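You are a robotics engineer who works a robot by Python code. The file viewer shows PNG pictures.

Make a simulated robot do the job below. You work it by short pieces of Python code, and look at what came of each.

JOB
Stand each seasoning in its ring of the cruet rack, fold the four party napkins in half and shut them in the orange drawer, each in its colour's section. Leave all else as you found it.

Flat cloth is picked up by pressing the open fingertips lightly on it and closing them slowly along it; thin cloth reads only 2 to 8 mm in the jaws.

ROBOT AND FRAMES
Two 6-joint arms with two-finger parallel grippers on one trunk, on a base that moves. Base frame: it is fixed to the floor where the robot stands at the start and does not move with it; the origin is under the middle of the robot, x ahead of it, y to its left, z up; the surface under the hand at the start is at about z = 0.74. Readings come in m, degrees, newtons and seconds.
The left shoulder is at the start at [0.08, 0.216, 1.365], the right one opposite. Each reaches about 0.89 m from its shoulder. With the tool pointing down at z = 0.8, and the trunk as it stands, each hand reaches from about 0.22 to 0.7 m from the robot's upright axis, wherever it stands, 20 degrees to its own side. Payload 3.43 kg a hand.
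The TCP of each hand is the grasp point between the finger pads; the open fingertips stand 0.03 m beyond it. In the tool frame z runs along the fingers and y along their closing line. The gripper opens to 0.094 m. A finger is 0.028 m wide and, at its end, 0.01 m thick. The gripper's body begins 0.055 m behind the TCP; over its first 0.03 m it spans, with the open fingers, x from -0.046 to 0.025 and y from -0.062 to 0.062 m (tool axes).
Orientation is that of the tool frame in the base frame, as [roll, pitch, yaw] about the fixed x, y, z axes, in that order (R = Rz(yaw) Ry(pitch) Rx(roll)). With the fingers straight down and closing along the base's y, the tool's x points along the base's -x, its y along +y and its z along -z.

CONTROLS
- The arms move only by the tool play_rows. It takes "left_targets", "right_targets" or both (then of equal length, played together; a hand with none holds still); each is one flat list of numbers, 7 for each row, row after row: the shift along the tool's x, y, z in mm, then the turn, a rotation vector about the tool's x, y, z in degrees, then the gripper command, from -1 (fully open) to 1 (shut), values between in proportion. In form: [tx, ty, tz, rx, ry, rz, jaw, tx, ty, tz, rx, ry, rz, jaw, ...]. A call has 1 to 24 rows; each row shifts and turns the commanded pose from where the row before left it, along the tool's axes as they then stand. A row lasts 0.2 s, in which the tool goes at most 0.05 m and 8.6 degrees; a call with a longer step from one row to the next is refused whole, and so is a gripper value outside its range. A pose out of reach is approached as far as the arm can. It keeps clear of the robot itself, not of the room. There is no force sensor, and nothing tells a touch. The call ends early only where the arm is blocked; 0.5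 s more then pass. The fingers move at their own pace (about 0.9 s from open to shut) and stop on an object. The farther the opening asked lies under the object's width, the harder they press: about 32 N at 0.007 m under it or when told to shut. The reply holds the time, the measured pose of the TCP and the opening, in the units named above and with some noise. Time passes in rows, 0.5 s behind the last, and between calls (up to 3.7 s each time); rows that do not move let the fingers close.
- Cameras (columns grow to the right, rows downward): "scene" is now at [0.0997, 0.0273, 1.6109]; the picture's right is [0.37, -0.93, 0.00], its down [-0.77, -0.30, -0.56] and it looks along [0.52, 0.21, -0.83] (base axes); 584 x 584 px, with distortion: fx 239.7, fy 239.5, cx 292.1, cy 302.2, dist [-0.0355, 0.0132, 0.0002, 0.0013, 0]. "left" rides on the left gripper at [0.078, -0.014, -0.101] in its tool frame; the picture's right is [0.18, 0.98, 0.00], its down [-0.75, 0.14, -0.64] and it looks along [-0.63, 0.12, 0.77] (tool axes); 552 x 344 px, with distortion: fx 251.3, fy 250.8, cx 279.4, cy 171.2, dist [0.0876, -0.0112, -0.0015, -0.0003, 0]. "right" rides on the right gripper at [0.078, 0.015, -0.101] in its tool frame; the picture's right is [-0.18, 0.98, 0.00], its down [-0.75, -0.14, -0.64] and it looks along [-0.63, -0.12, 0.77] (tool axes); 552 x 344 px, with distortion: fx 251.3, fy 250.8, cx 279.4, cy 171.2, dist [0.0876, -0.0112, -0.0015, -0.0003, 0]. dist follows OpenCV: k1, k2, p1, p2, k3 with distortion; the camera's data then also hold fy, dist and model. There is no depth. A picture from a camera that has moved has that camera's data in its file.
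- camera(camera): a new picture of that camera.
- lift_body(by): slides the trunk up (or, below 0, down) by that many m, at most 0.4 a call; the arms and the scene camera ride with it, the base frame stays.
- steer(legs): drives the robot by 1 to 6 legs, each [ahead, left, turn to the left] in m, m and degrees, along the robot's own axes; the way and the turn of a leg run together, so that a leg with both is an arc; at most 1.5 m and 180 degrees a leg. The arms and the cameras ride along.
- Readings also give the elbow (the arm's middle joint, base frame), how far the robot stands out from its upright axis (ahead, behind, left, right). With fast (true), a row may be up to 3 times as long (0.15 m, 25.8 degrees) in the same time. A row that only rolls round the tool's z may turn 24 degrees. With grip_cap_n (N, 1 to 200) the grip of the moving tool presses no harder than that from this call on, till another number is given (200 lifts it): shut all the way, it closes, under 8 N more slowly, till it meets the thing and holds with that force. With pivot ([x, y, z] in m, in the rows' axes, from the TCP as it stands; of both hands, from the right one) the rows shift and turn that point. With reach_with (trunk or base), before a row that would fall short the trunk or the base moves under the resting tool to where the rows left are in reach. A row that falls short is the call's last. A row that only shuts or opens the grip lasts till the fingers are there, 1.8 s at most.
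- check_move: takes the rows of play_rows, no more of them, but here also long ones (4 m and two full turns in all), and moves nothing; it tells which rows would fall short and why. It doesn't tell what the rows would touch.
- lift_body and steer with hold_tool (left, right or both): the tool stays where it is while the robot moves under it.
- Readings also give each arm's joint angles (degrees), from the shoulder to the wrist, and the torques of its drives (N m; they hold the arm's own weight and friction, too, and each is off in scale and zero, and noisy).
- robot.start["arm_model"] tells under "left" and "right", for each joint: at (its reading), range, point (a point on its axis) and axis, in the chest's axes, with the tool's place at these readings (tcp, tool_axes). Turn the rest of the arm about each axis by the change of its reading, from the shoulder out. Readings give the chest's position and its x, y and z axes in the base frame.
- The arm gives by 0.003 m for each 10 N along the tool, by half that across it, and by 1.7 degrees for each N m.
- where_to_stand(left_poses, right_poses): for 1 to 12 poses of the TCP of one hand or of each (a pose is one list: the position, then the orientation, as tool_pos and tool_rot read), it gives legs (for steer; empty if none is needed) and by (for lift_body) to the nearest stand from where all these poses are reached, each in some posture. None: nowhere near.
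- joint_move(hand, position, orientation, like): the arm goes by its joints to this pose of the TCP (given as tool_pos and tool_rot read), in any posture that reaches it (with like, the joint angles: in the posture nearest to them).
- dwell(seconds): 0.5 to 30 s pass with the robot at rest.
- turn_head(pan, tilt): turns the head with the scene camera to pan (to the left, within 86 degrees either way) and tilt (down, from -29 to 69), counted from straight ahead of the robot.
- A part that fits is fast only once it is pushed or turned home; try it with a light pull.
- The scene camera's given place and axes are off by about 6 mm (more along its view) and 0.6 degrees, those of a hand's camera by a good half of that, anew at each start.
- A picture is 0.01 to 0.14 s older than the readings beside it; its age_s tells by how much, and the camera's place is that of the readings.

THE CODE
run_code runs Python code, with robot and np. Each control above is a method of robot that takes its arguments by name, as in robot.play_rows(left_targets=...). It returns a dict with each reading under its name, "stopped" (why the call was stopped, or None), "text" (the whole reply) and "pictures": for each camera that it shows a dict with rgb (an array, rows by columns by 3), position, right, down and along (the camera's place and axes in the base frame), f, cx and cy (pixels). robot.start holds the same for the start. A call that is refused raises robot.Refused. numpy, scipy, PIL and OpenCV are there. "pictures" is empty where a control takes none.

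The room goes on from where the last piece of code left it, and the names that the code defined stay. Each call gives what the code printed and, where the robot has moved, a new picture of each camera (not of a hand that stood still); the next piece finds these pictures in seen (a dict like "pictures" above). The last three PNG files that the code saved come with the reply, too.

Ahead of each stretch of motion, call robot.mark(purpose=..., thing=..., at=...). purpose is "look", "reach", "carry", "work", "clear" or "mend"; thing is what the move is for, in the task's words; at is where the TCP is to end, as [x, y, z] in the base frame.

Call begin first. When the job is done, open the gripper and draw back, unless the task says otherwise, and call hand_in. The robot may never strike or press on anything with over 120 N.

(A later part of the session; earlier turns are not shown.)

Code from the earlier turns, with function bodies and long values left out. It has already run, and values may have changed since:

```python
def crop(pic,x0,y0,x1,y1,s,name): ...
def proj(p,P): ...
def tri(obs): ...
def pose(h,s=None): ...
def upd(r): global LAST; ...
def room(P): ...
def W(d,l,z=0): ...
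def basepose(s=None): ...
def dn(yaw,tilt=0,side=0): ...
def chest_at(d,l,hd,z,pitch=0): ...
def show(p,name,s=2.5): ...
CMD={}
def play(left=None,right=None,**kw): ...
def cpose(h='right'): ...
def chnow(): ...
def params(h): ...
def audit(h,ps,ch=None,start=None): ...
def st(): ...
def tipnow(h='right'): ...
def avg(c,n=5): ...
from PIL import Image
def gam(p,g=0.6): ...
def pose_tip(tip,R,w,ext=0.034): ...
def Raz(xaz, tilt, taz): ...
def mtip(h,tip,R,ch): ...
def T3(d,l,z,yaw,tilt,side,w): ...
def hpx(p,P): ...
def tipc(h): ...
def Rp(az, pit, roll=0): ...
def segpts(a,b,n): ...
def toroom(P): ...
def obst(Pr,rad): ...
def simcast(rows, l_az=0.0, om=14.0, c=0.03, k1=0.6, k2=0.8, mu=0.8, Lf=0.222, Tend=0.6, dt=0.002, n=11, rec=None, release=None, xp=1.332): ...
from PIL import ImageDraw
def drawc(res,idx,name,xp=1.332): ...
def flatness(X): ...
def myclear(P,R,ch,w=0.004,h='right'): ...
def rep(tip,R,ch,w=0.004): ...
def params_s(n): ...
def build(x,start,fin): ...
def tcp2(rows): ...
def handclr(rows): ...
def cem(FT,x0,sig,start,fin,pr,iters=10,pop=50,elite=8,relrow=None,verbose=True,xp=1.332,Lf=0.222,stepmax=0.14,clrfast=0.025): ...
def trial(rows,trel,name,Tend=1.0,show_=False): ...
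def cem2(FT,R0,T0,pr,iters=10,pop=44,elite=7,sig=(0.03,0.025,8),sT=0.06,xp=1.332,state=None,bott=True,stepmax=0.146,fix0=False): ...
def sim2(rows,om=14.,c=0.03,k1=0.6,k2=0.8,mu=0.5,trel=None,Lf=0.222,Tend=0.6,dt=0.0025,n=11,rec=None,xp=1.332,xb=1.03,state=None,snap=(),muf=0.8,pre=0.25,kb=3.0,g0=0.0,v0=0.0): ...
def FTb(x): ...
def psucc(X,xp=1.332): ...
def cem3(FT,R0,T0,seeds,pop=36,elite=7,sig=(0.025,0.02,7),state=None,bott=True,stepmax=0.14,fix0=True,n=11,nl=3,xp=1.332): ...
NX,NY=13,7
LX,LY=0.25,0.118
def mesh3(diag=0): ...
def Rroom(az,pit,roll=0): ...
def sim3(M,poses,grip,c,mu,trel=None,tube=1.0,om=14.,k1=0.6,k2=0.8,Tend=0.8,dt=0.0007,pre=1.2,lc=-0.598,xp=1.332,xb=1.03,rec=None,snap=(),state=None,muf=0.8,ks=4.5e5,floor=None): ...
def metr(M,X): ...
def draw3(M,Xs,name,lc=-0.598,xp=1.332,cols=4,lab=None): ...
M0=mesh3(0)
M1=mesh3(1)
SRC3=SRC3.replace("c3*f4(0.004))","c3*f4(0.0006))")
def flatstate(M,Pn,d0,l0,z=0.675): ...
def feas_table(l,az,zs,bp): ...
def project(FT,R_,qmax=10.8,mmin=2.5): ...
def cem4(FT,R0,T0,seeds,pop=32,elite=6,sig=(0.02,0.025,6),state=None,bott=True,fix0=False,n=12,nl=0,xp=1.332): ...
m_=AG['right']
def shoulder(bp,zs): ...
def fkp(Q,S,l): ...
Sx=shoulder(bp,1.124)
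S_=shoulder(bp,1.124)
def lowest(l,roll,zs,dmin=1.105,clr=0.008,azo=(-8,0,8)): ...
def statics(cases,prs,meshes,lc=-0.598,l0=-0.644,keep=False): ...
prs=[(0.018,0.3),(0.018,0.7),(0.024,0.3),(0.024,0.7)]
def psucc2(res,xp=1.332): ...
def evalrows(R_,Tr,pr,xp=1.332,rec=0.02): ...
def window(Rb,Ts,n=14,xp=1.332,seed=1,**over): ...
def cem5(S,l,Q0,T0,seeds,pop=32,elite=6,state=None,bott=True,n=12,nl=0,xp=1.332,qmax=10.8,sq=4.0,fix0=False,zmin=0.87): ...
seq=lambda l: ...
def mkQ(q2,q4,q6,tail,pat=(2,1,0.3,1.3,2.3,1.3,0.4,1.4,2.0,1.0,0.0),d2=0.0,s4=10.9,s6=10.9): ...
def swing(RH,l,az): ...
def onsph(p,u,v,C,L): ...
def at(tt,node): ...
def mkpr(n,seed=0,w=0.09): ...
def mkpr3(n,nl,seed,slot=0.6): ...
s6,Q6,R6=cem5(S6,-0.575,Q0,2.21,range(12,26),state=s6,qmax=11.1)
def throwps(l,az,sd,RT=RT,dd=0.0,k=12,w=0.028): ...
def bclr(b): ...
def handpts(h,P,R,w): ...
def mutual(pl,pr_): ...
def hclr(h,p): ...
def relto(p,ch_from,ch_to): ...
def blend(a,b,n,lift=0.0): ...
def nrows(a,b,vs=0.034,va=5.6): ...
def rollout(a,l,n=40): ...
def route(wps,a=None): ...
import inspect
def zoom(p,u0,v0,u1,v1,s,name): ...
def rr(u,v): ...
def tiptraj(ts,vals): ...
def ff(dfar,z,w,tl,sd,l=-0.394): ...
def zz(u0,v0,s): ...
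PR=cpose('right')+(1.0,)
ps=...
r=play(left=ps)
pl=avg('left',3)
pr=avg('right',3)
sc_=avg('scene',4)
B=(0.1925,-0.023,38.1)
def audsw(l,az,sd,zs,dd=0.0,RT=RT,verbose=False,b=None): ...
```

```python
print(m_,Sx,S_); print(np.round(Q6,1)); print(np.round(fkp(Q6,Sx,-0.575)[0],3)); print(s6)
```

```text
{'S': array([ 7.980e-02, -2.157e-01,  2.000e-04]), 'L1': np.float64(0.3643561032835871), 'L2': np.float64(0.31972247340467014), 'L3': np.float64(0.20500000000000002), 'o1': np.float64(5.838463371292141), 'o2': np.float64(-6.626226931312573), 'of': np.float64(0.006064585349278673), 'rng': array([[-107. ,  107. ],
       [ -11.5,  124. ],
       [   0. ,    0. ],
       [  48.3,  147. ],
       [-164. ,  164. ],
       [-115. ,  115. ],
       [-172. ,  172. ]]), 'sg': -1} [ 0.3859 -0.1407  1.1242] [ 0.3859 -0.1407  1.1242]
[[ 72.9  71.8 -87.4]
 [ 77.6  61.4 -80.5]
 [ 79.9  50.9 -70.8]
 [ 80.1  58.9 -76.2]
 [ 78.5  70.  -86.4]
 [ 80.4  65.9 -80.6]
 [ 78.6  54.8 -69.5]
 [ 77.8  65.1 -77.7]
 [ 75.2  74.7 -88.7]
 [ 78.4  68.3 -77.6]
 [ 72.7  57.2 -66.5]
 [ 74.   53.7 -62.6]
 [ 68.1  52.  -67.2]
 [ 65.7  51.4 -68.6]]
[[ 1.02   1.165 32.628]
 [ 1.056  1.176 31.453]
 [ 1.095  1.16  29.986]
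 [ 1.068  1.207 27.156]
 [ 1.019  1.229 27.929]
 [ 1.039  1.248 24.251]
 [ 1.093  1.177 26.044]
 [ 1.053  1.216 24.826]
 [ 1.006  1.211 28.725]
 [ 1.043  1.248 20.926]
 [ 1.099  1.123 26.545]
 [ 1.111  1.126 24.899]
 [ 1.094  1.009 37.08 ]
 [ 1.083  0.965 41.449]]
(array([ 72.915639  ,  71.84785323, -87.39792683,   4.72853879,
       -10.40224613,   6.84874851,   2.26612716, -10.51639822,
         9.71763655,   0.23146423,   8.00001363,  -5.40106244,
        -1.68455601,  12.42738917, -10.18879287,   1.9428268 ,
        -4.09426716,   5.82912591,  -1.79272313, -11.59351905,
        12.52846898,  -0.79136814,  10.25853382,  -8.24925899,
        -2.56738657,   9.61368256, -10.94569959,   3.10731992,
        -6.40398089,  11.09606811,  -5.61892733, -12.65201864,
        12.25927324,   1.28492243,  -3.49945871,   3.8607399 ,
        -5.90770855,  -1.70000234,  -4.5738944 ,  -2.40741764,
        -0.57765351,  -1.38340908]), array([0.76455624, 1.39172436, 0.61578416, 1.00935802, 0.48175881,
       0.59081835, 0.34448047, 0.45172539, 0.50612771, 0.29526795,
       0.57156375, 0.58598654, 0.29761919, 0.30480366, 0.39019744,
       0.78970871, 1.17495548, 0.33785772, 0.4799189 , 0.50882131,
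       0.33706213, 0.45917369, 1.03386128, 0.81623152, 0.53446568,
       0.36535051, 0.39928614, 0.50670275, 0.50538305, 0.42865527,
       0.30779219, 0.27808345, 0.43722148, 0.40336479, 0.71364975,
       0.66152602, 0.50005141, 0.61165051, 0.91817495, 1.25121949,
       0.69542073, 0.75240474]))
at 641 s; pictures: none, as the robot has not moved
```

```python
pl0=tuple(tipnow('left'))+tuple(params('left')[3:])+(0.022,)
Lp=tiptraj([0,4,10],[pl0,(0.62,-0.14,1.03,75,-20,-22,0.022),(0.66,0.08,1.12,72,-8,-40,0.022)])
audit('left',Lp)
Rl_=tiptraj([0,3,7,12,16,22],[(0.603,-0.382,0.8455,75,57,0,0),(0.598,-0.376,0.875,77,52,-1,0),(0.585,-0.345,0.94,82,36,-8,0),(0.572,-0.275,1.02,88,14,-25,0),(0.585,-0.245,1.075,90,3,-42,0),(0.70,-0.26,1.115,85,0,-55,0)])
q=audit('right',Rl_)
print([round(mutual(Lp[min(i,len(Lp)-1)],p),3) for i,p in enumerate(Rl_)])
print(np.round(q[::3]))
for tip_,R_ in [((0.88,-0.33,1.11),Rp(-15,30)),((0.92,-0.36,1.13),Rp(-18,25)),((0.90,-0.40,1.17),Rp(-20,22)),((0.95,-0.30,1.12),Rp(-12,22))]:
    for b in [tuple(basepose()),(0.10,0.02,30),B]:
        print(tip_,np.round(b,2),rep(tip_,R_,chest_at(*b,1.335)))
```

```text
left 10 rows; step 0.043 m 3.6 deg; margin (-8.8, 'q6', 9) end q [  29.   21.    0.  140.   31. -124.   84.]
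right 22 rows; step 0.028 m 5.8 deg; margin (-1.0, 'q6', 10) end q [-27.  26.   0. 116. -12. -88. -81.]
[np.float64(0.165), np.float64(0.19), np.float64(0.216), np.float64(0.239), np.float64(0.258), np.float64(0.275), np.float64(0.287), np.float64(0.297), np.float64(0.307), np.float64(0.315), np.float64(0.289), np.float64(0.267), np.float64(0.248), np.float64(0.231), np.float64(0.218), np.float64(0.211), np.float64(0.208), np.float64(0.204), np.float64(0.199), np.float64(0.195), np.float64(0.195), np.float64(0.201)]
[[  12.   29.    0.   59.   55. -101. -101.]
 [   9.   26.    0.   74.   50. -106.  -94.]
 [   3.   23.    0.   95.   40. -113.  -87.]
 [  -7.   20.    0.  114.   27. -116.  -84.]
 [ -19.   18.    0.  126.   10. -114.  -84.]
 [ -27.   17.    0.  132.   -3. -107.  -84.]
 [ -28.   19.    0.  129.   -8.  -98.  -83.]
 [ -27.   26.    0.  116.  -12.  -88.  -81.]]
(0.88, -0.33, 1.11) [  0.09  -0.08 -17.8 ] m 22.4 arm 0.280 table hand 0.227 purple q [-21.  47.   0.  71. -18. -60. -71.]
(0.88, -0.33, 1.11) [1.e-01 2.e-02 3.e+01] m 35.8 arm 0.179 table hand 0.227 purple q [ 50.  25.   0. 111.   5. -77. -94.]
(0.88, -0.33, 1.11) [ 1.90e-01 -2.00e-02  3.81e+01] m 14.0 arm 0.143 table hand 0.227 purple q [ 62.  12.   0. 133.   8. -85. -95.]
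(0.92, -0.36, 1.13) [  0.09  -0.08 -17.8 ] m  9.9 arm 0.279 purple hand 0.223 purple q [-19.  53.   0.  58. -23. -50. -66.]
(0.92, -0.36, 1.13) [1.e-01 2.e-02 3.e+01] m 41.5 arm 0.195 table hand 0.223 purple q [ 51.  30.   0. 103.   3. -68. -92.]
(0.92, -0.36, 1.13) [ 1.90e-01 -2.00e-02  3.81e+01] m 21.1 arm 0.154 table hand 0.223 purple q [ 63.  17.   0. 126.   6. -78. -94.]
(0.9, -0.4, 1.17) [  0.09  -0.08 -17.8 ] m 20.2 arm 0.292 purple hand 0.237 purple q [-16.  51.   0.  69. -21. -54. -70.]
(0.9, -0.4, 1.17) [1.e-01 2.e-02 3.e+01] m 40.9 arm 0.202 table hand 0.237 purple q [ 55.  32.   0. 106.   5. -70. -94.]
(0.9, -0.4, 1.17) [ 1.90e-01 -2.00e-02  3.81e+01] m 18.6 arm 0.162 table hand 0.237 purple q [ 69.  20.   0. 128.  10. -81. -96.]
(0.95, -0.3, 1.12) [  0.09  -0.08 -17.8 ] m -2.7 arm 0.293 purple hand 0.225 purple q [-23.  58.   0.  46. -26. -39. -63.]
(0.95, -0.3, 1.12) [1.e-01 2.e-02 3.e+01] m 40.4 arm 0.191 table hand 0.225 purple q [ 46.  29.   0. 100.   4. -61. -93.]
(0.95, -0.3, 1.12) [ 1.90e-01 -2.00e-02  3.81e+01] m 23.1 arm 0.149 table hand 0.225 purple q [ 56.  15.   0. 124.   6. -71. -94.]
at 641 s; pictures: none, as the robot has not moved
```

```python
Lp=tiptraj([0,4,11],[pl0,(0.64,-0.15,1.02,75,-20,-28,0.022),(0.72,0.08,1.10,72,-8,-50,0.022)])
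audit('left',Lp)
Rl_=tiptraj([0,3,7,12,16,22,30],[(0.603,-0.382,0.8455,75,57,0,0),(0.599,-0.376,0.875,77,52,-2,0),(0.588,-0.345,0.94,82,36,-12,0),(0.578,-0.275,1.02,88,14,-30,0),(0.592,-0.245,1.075,90,3,-45,0),(0.70,-0.26,1.12,85,0,-56,0),(0.89,-0.33,1.14,75,0,-62,0)])
q=audit('right',Rl_)
print(min(mutual(Lp[min(i,len(Lp)-1)],p) for i,p in enumerate(Rl_)))
robot.mark(purpose='carry',thing='pink napkin',at=[float(x) for x in Rl_[-1][0]])
r=play(left=Lp+[Lp[-1]]*7,right=Rl_[:18]); print(r['bad'],st())
pr=avg('right',2); sc_=avg('scene',4)
show(gam(pr,0.7),'r.png'); crop(sc_,190,170,370,350,5,'s.png')
```

```text
left 11 rows; step 0.038 m 5.5 deg; margin (1.2, 'q6', 0) end q [  29.   17.    0.  131.   30. -103.   77.]
right 30 rows; step 0.029 m 5.8 deg; margin (3.8, 'q6', 8) end q [-21.  49.   0.  70. -19. -60. -72.]
0.1633021706179373
False l z 1.1200 w 0.0219 tq [13.26  4.96  0.92] | r z 1.1121 w 0.0062 tq [12.94  5.12  1.21]
at 645 s; pictures: scene, right, left, r.png, s.png
```

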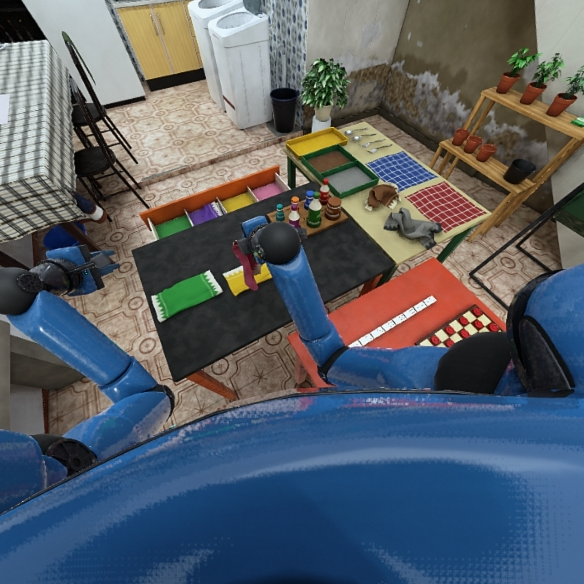

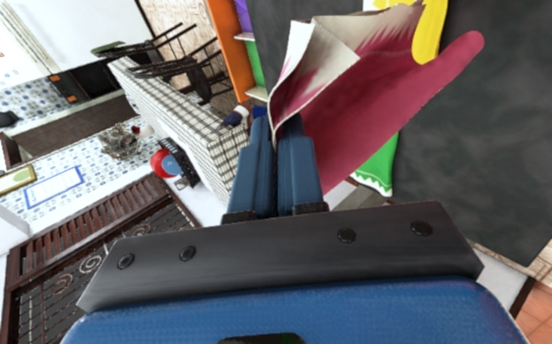

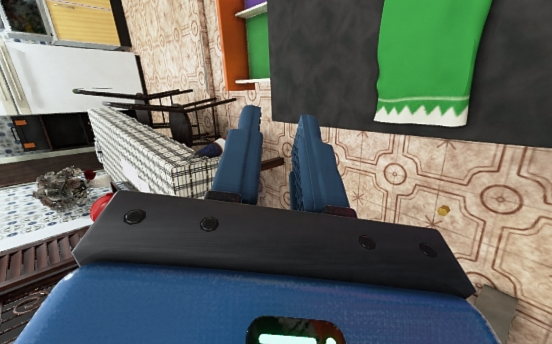

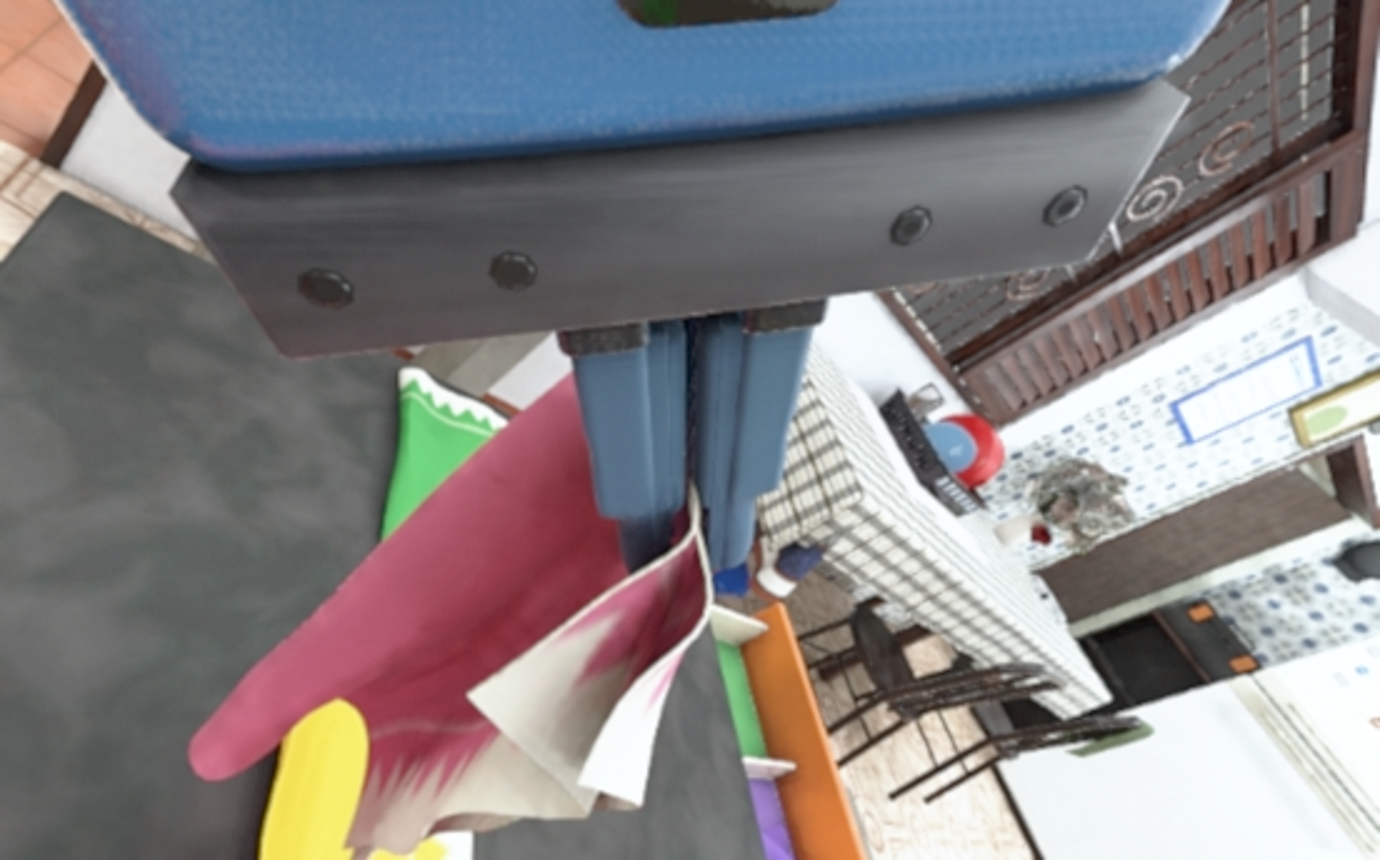

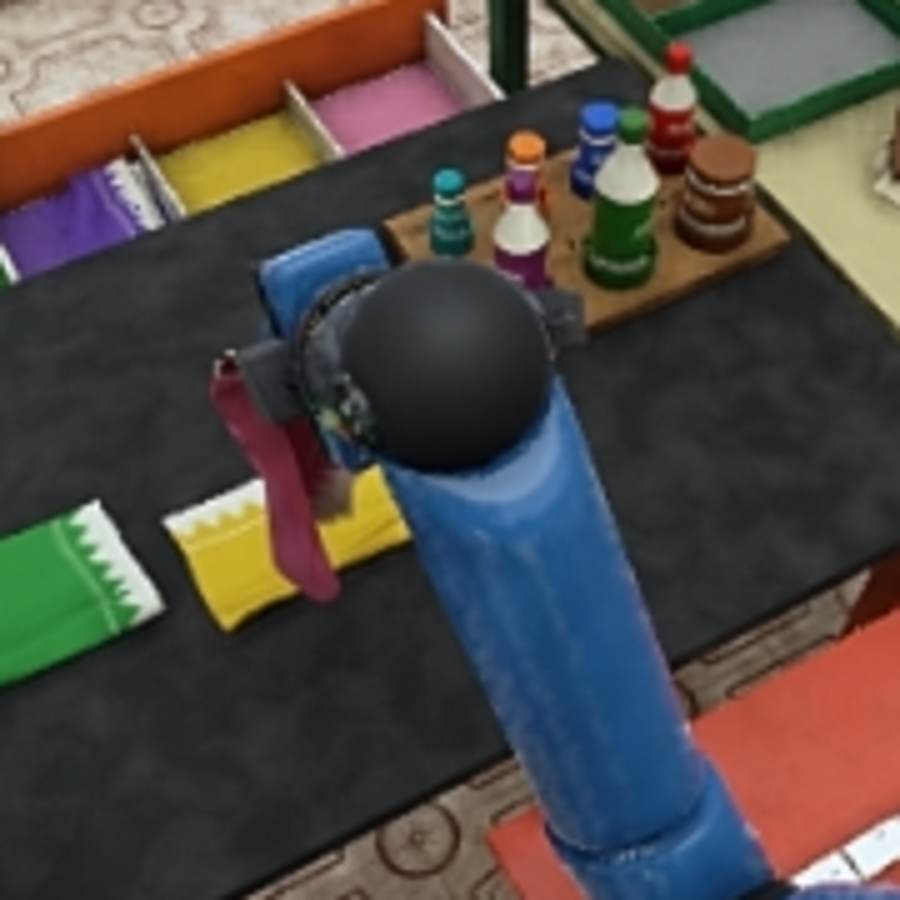

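```python
r=play(right=Rl_[18:]); print(r['bad'],st())
pr=avg('right',2); sc_=avg('scene',4); pl=avg('left',2)
show(gam(pr,0.7),'r.png'); crop(sc_,190,130,330,270,7,'s.png')
```

```text
False l z 1.1200 w 0.0219 tq [13.59  4.91  0.92] | r z 1.1544 w 0.0062 tq [24.09  7.06  1.19]
at 652 s; pictures: scene, right, r.png, s.png
```

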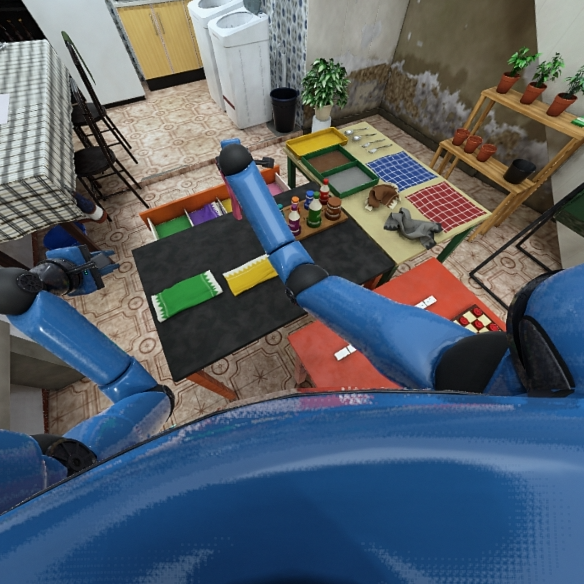

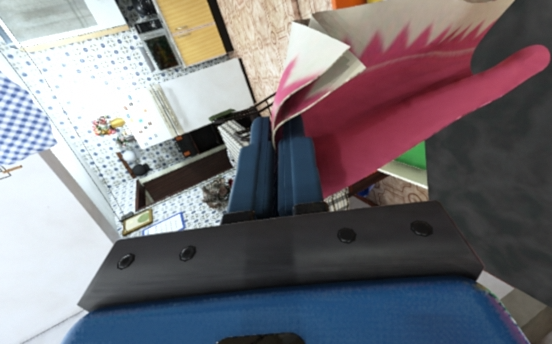

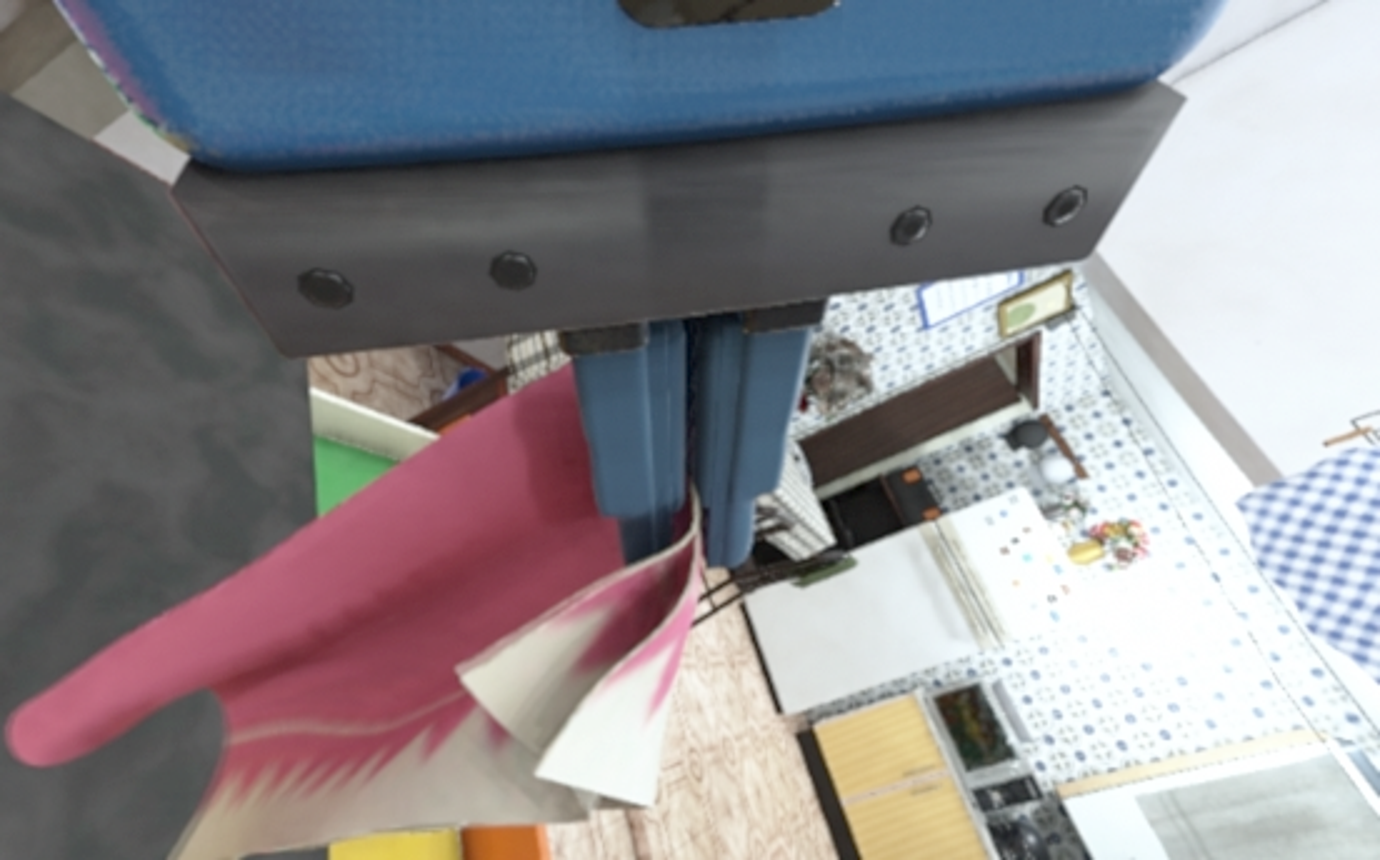

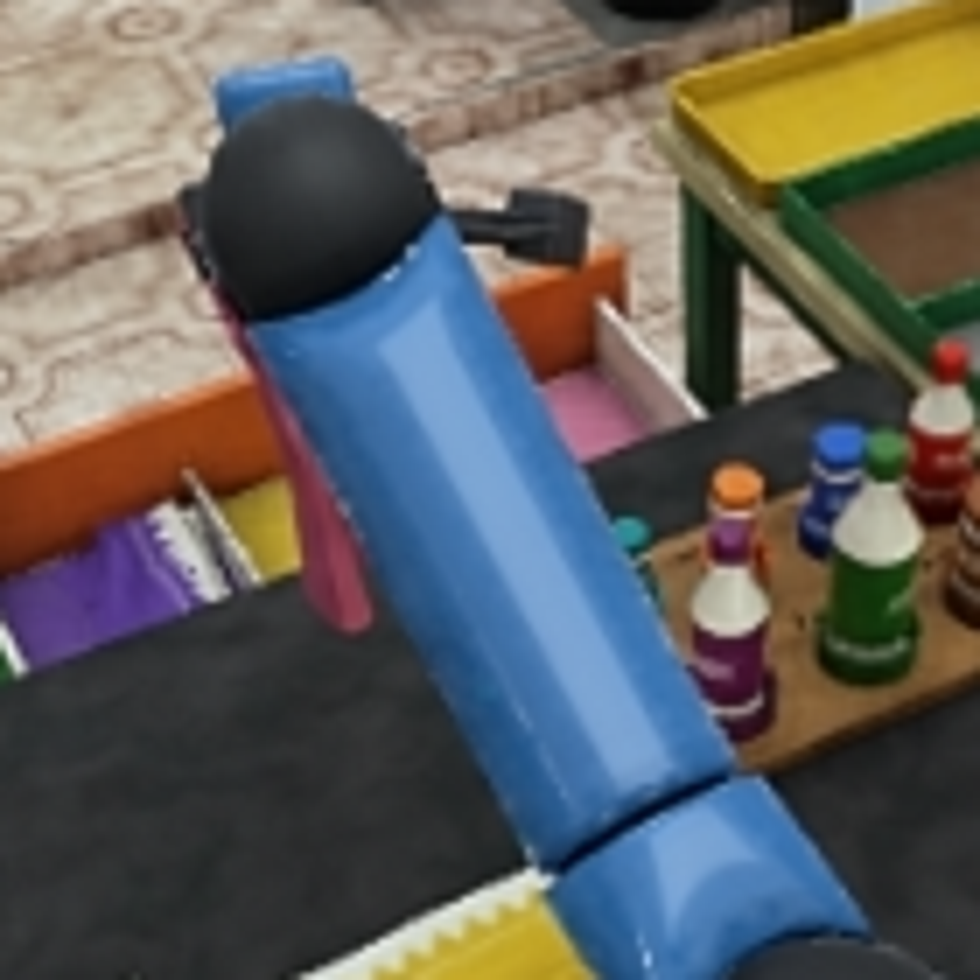

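```python
T0_=np.array(tipnow('right')); print(T0_)
X_,e_=tri([(pr,*rr(25,752)),(sc_,190+350/7-0.5,130+628/7-0.5)]); print('fold corner',np.round(room(X_)-T0_,3),np.linalg.norm(room(X_)-T0_),e_)
for nm,(u,v),L_ in [('fold',(20,745),0.222),('a',(130,725),0.215),('b',(205,688),0.213),('c',(228,738),0.215),('d',(205,800),0.218),('open',(170,858),0.222)]:
    print(nm,np.round(onsph(pr,*rr(u,v),T0_,L_)-T0_,3))
Image.fromarray(gam(pr,0.7)['rgb']).crop((380,0,552,130)).resize((1032,780),Image.LANCZOS).rotate(180).save('r.png')
```

```text
[ 0.8873 -0.3308  1.1403]
fold corner [-0.002  0.022 -0.232] 0.23272090580779384 [array([-2.9,  2.4]), array([0.5, 0.2])]
fold [-0.01   0.02  -0.221]
a [ 0.014  0.02  -0.214]
b [ 0.033  0.028 -0.209]
c [ 0.043  0.01  -0.21 ]
d [ 0.039 -0.008 -0.214]
open [ 0.032 -0.023 -0.219]
at 652 s; pictures: r.png
```

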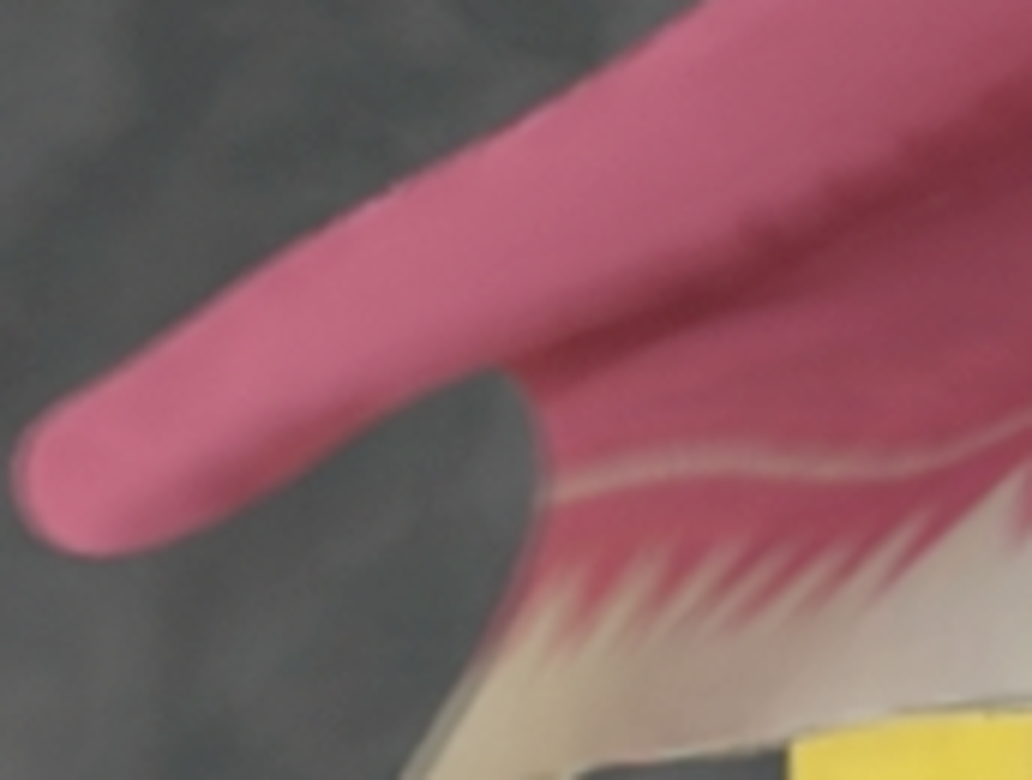

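```python
print(SRC3[:9000])
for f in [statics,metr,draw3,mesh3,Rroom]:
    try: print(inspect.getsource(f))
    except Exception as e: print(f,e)
import shutil; print(shutil.which('gcc'),shutil.which('cc'),shutil.which('g++'))
try:
    import numba; print('numba')
except Exception as e: print(e)
import os; print(os.cpu_count())
```

```text
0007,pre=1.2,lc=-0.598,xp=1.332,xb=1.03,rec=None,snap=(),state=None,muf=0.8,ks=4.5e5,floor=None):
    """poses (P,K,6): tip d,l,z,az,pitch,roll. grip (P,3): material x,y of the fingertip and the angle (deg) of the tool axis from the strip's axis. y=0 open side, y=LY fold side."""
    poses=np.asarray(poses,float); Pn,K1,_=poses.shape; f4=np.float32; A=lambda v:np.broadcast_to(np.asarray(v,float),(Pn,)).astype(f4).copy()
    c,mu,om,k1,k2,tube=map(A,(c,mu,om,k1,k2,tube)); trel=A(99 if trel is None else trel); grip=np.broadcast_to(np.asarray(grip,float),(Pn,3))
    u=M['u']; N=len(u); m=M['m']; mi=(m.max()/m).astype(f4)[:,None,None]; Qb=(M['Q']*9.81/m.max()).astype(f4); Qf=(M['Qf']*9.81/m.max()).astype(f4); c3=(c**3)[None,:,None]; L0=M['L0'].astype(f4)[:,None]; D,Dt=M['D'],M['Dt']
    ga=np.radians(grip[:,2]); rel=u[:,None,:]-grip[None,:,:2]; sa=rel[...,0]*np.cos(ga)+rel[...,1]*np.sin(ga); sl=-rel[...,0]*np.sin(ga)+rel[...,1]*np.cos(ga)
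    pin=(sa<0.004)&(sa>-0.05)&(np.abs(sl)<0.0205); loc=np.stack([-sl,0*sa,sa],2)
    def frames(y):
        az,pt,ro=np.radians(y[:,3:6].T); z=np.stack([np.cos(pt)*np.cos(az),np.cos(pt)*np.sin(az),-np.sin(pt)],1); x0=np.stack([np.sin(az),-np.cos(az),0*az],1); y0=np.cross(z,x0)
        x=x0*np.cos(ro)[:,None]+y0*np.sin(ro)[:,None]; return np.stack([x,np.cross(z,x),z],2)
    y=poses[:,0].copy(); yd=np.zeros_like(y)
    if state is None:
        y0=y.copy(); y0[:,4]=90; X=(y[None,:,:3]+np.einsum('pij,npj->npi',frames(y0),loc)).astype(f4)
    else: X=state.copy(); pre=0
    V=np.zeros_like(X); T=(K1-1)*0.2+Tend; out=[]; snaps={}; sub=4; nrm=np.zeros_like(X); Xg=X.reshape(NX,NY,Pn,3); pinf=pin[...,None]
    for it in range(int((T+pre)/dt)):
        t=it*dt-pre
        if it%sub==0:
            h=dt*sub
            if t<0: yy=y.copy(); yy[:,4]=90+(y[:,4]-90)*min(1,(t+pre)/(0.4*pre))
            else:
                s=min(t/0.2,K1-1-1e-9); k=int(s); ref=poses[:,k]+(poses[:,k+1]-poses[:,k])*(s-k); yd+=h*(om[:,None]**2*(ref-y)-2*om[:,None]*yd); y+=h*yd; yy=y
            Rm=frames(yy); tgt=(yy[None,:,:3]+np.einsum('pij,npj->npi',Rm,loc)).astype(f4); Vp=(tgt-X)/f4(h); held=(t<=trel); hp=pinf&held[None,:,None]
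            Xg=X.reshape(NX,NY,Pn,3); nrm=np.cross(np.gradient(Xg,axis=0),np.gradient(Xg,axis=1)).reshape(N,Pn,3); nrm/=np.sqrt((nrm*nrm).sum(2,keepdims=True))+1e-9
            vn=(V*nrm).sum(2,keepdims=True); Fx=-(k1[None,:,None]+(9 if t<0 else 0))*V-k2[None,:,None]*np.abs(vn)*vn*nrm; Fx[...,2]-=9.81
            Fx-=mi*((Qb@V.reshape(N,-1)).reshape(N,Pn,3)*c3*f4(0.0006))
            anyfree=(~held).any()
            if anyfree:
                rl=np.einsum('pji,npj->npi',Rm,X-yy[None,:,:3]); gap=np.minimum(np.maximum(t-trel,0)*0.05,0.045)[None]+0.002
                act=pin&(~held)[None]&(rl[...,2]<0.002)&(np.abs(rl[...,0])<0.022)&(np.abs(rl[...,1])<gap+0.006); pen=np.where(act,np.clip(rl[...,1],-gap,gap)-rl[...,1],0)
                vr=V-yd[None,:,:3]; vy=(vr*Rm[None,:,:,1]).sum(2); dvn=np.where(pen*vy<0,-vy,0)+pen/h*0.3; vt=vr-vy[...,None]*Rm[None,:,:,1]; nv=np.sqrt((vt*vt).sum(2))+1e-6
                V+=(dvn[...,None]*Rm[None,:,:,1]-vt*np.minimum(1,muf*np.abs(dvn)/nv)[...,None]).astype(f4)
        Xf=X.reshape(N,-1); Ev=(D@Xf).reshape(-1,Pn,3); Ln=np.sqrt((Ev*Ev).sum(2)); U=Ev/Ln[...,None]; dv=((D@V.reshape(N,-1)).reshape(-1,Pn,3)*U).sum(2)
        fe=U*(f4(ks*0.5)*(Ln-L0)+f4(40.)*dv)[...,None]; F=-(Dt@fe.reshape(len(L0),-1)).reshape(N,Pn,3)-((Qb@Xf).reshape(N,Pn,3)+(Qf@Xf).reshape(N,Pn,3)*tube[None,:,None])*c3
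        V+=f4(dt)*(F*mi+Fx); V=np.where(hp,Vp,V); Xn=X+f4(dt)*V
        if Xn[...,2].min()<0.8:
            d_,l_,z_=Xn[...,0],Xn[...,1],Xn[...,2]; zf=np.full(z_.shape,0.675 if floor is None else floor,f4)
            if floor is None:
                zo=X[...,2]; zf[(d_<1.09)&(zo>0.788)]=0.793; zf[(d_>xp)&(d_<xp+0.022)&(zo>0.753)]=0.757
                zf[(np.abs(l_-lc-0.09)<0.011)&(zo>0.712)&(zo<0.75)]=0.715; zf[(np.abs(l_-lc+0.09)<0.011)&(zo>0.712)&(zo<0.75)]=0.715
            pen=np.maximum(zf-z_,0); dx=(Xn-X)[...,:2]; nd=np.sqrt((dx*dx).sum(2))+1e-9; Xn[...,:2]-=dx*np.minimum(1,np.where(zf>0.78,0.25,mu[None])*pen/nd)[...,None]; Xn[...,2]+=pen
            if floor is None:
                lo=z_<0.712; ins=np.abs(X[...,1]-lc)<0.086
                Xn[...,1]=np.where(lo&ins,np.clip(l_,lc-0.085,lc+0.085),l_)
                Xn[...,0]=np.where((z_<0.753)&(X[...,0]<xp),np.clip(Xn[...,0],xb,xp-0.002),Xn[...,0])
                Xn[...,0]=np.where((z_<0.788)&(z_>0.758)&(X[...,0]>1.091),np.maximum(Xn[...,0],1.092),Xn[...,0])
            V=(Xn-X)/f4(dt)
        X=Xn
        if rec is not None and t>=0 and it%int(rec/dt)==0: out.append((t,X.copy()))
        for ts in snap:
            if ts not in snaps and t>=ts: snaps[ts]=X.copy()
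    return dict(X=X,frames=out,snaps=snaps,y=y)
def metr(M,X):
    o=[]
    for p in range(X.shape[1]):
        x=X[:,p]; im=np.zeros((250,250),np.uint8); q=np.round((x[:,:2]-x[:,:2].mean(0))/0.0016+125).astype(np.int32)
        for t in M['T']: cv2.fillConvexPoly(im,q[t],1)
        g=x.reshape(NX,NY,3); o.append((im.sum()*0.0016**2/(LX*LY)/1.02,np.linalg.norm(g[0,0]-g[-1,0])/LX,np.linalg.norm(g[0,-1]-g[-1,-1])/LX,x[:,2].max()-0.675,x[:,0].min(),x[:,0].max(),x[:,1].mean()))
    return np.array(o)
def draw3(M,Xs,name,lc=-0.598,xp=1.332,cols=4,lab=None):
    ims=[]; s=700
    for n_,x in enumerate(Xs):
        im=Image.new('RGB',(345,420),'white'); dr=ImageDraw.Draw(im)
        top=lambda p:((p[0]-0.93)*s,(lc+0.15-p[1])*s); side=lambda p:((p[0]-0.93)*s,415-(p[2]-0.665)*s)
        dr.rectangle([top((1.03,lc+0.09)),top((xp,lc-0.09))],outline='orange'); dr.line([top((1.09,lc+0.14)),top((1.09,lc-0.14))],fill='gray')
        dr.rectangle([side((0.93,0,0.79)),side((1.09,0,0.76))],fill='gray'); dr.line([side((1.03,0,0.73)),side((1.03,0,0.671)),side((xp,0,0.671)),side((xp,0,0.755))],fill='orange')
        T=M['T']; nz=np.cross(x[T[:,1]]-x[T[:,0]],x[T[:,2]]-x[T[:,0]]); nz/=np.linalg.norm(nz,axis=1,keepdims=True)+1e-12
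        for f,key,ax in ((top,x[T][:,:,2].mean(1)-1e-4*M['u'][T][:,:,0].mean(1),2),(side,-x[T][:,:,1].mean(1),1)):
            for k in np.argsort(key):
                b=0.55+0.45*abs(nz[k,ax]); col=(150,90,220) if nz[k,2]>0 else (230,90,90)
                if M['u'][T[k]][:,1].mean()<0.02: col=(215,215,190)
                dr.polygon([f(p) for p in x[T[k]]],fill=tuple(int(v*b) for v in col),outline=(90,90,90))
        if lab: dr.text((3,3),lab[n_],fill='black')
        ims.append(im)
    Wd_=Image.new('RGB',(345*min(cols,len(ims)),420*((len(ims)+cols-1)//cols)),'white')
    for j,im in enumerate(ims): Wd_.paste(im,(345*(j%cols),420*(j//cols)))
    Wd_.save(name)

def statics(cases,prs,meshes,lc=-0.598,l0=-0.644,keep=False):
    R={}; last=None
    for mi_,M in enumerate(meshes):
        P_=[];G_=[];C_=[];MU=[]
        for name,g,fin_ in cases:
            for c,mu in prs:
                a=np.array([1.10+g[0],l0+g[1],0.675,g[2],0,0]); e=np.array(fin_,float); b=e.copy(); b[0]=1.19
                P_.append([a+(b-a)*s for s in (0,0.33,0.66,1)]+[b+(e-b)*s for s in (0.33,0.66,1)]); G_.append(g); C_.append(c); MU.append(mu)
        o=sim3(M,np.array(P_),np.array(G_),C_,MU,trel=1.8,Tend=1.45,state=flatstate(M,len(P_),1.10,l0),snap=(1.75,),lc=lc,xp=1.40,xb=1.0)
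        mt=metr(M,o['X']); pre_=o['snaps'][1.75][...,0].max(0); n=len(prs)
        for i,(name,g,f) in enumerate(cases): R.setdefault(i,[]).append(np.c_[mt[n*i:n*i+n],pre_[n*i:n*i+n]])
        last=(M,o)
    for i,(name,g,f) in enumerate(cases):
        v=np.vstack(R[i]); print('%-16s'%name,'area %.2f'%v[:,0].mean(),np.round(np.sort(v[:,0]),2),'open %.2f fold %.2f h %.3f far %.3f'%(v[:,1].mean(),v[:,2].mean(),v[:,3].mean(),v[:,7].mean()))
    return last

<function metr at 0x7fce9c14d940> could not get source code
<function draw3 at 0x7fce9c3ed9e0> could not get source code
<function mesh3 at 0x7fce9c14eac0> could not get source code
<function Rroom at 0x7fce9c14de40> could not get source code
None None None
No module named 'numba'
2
at 652 s; pictures: none, as the robot has not moved
```

```python
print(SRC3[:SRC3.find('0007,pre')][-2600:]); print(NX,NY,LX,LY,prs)
import time
def secplot(Xs,labs,tips,name,cols=5):
    ims=[]
    for x,lab,tp in zip(Xs,labs,tips):
        im=Image.new('RGB',(240,240),'white'); dr=ImageDraw.Draw(im); g=x.reshape(NX,NY,3)-tp
        f=lambda p:(120-p[1]*1100,140-p[0]*1100)
        for i,col in ((1,'gray'),(NX//2,'green'),(NX-1,'red')):
            dr.line([f(p) for p in g[i]],fill=col,width=2); dr.ellipse([f(g[i,-1])[0]-3,f(g[i,-1])[1]-3,f(g[i,-1])[0]+3,f(g[i,-1])[1]+3],fill=col)
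        dr.ellipse([117,137,123,143],fill='black'); dr.text((3,3),lab,fill='black'); ims.append(im)
    Wd_=Image.new('RGB',(240*cols,240*((len(ims)+cols-1)//cols)),'white')
    for j,im in enumerate(ims): Wd_.paste(im,(240*(j%cols),240*(j//cols)))
    Wd_.save(name)
t_=time.time(); Xs=[];labs=[];tips=[]
rolls=(0,-10,-20,-30,-45)
for Mx,mn in ((M0,'M0'),(M1,'M1')):
    P_=[];G_=[];C_=[]
    for c_,g_ in ((0.02,(0.032,0.05,-20)),(0.028,(0.032,0.05,-20))):
        for ro_ in rolls:
            P_.append([[1.0,-0.5,1.2,0,28,0],[1.0,-0.5,1.2,0,28,ro_/2],[1.0,-0.5,1.2,0,28,ro_]]); G_.append(g_); C_.append(c_); labs.append('%s c%.3f roll %d'%(mn,c_,ro_)); tips.append(np.array([1.0,-0.5,1.2]))
    o_=sim3(Mx,np.array(P_),np.array(G_),C_,0.6,Tend=1.2,k1=5.0)
    Xs+=[o_['X'][:,i] for i in range(len(P_))]
secplot(Xs,labs,tips,'m.png'); print(time.time()-t_)
```

```text
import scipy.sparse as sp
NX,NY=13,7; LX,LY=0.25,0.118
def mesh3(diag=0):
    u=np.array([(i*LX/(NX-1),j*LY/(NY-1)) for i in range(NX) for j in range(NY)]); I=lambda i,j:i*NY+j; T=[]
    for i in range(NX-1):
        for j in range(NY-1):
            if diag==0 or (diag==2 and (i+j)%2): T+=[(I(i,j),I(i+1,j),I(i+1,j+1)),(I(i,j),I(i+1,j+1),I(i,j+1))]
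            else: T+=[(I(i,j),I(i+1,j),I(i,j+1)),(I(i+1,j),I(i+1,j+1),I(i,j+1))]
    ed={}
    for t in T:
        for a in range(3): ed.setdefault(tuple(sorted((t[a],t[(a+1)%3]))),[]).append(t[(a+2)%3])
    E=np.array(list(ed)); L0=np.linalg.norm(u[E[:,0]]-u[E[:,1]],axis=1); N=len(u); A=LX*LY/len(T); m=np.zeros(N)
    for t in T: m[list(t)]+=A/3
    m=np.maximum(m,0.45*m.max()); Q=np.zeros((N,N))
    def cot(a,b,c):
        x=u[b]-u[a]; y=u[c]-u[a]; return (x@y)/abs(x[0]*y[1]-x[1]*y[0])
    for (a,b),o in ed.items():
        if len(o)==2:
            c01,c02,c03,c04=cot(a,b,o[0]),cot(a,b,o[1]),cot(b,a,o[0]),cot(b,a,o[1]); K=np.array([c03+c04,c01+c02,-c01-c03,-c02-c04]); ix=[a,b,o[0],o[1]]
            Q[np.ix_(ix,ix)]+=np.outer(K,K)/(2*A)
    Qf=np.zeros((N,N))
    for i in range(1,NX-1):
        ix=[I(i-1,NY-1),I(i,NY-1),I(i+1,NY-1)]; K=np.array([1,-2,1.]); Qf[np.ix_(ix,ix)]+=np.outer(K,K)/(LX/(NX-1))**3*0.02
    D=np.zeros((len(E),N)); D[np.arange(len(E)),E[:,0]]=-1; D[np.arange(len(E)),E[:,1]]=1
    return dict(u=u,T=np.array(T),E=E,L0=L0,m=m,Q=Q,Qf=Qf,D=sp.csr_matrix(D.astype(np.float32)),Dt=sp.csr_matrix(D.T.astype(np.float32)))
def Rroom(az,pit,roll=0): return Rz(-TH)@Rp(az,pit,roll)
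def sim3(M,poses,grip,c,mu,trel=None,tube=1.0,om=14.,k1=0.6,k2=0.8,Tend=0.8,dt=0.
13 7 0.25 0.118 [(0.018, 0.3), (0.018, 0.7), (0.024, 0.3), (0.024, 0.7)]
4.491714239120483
at 652 s; pictures: m.png
```

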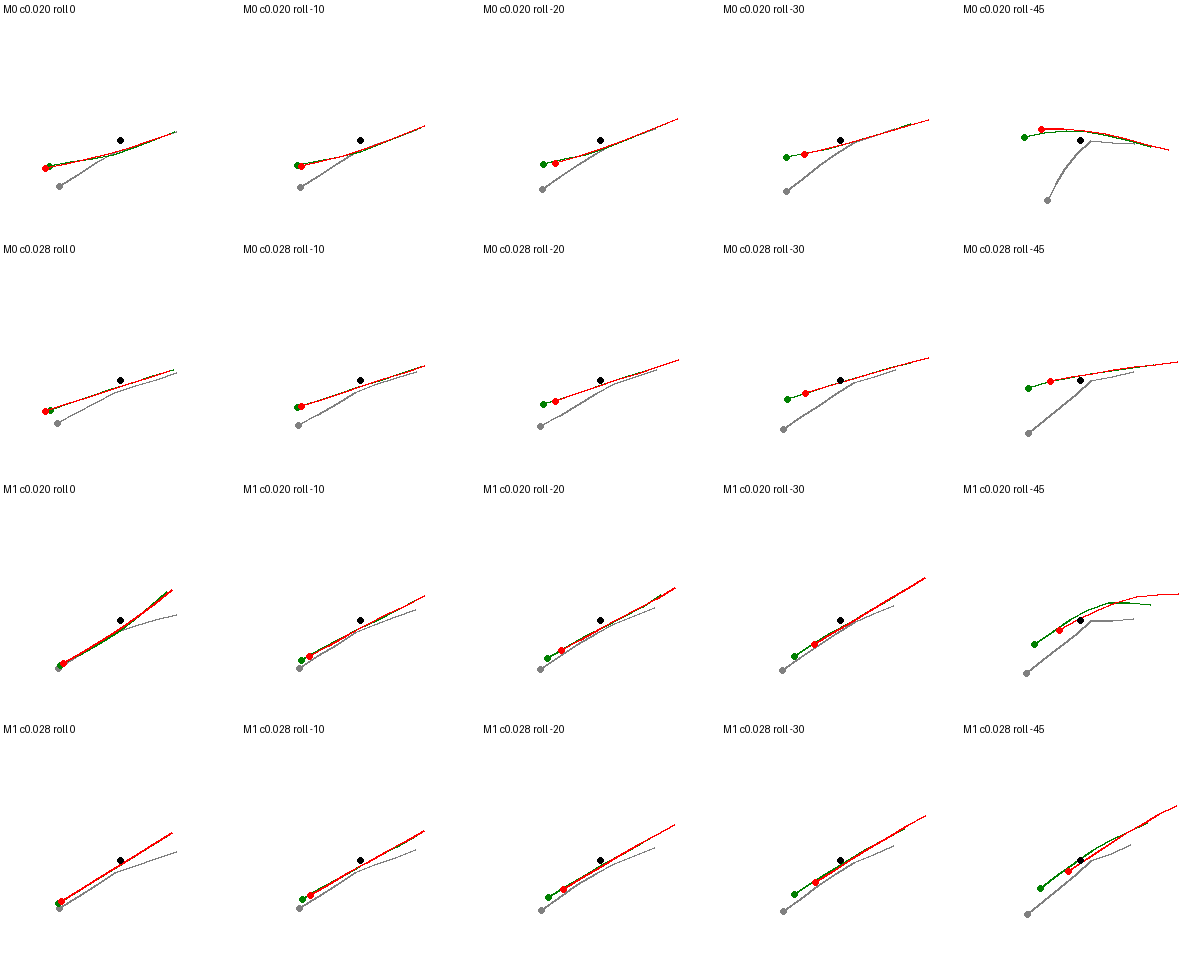

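```python
legs=route([(0.10,0.02,30),B]); print(legs, basepose())
robot.mark(purpose='carry',thing='pink napkin',at=[float(x) for x in pose('right')[0]])
r=robot.steer(legs=legs[:1],hold_tool='right'); CMD.clear(); upd(r); print(r['stopped'],basepose(),st(),tipnow('right'))
```

```text
{'legN': 0.073, 'legN2': 0.105, 'red': 0.03, 'legN3': 0.048, 'red2': 0.039, 'red3': 0.066} nut centre 0.847
[[0.02540111126774423, 0.10300613921061642, 47.8], [0.05260821084652381, -0.0874927047391542, 8.100000000000001]] [  0.0861  -0.0821 -17.8   ]
None [1.015e-01 1.830e-02 2.980e+01] l z 1.1208 w 0.0219 tq [13.14  4.99  0.94] | r z 1.1542 w 0.0062 tq [18.37  5.58  1.27] [ 0.8878 -0.3307  1.1402]
at 659 s; pictures: scene, left
```

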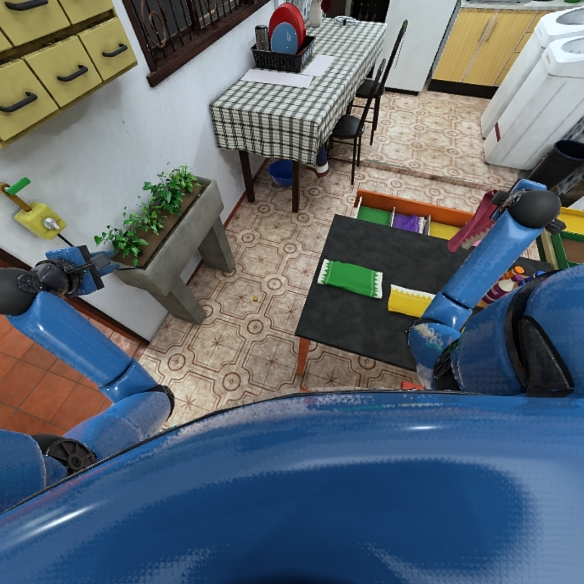

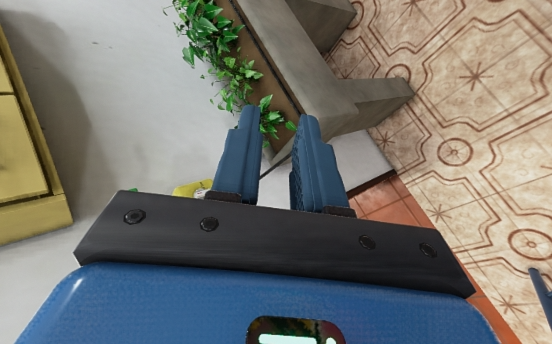

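```python
legs=route([B])
r=robot.steer(legs=legs,hold_tool='right'); CMD.clear(); upd(r); print(r['stopped'],basepose(),st(),tipnow('right'),tipnow('left'))
r=robot.turn_head(pan=-52,tilt=40); upd(r)
pr=avg('right',2); sc_=avg('scene',5)
uv=proj(sc_,W(0.89,-0.33,1.03)[None])[0]; print(uv)
crop(gam(sc_,0.8),int(uv[0])-60,int(uv[1])-60,int(uv[0])+60,int(uv[1])+60,8,'s.png')
```

```text
{'legN': 0.073, 'legN2': 0.105, 'red': 0.03, 'legN3': 0.048, 'red2': 0.039, 'red3': 0.077} nut centre 0.847
None [ 1.924e-01 -2.200e-02  3.820e+01] l z 1.1205 w 0.0219 tq [12.99  5.1   0.95] | r z 1.1560 w 0.0062 tq [13.64  4.82  1.22] [ 0.8855 -0.3336  1.1421] [0.412  0.5924 1.1015]
[334.50847203 307.80293899]
at 664 s; pictures: scene, right, left, s.png
```

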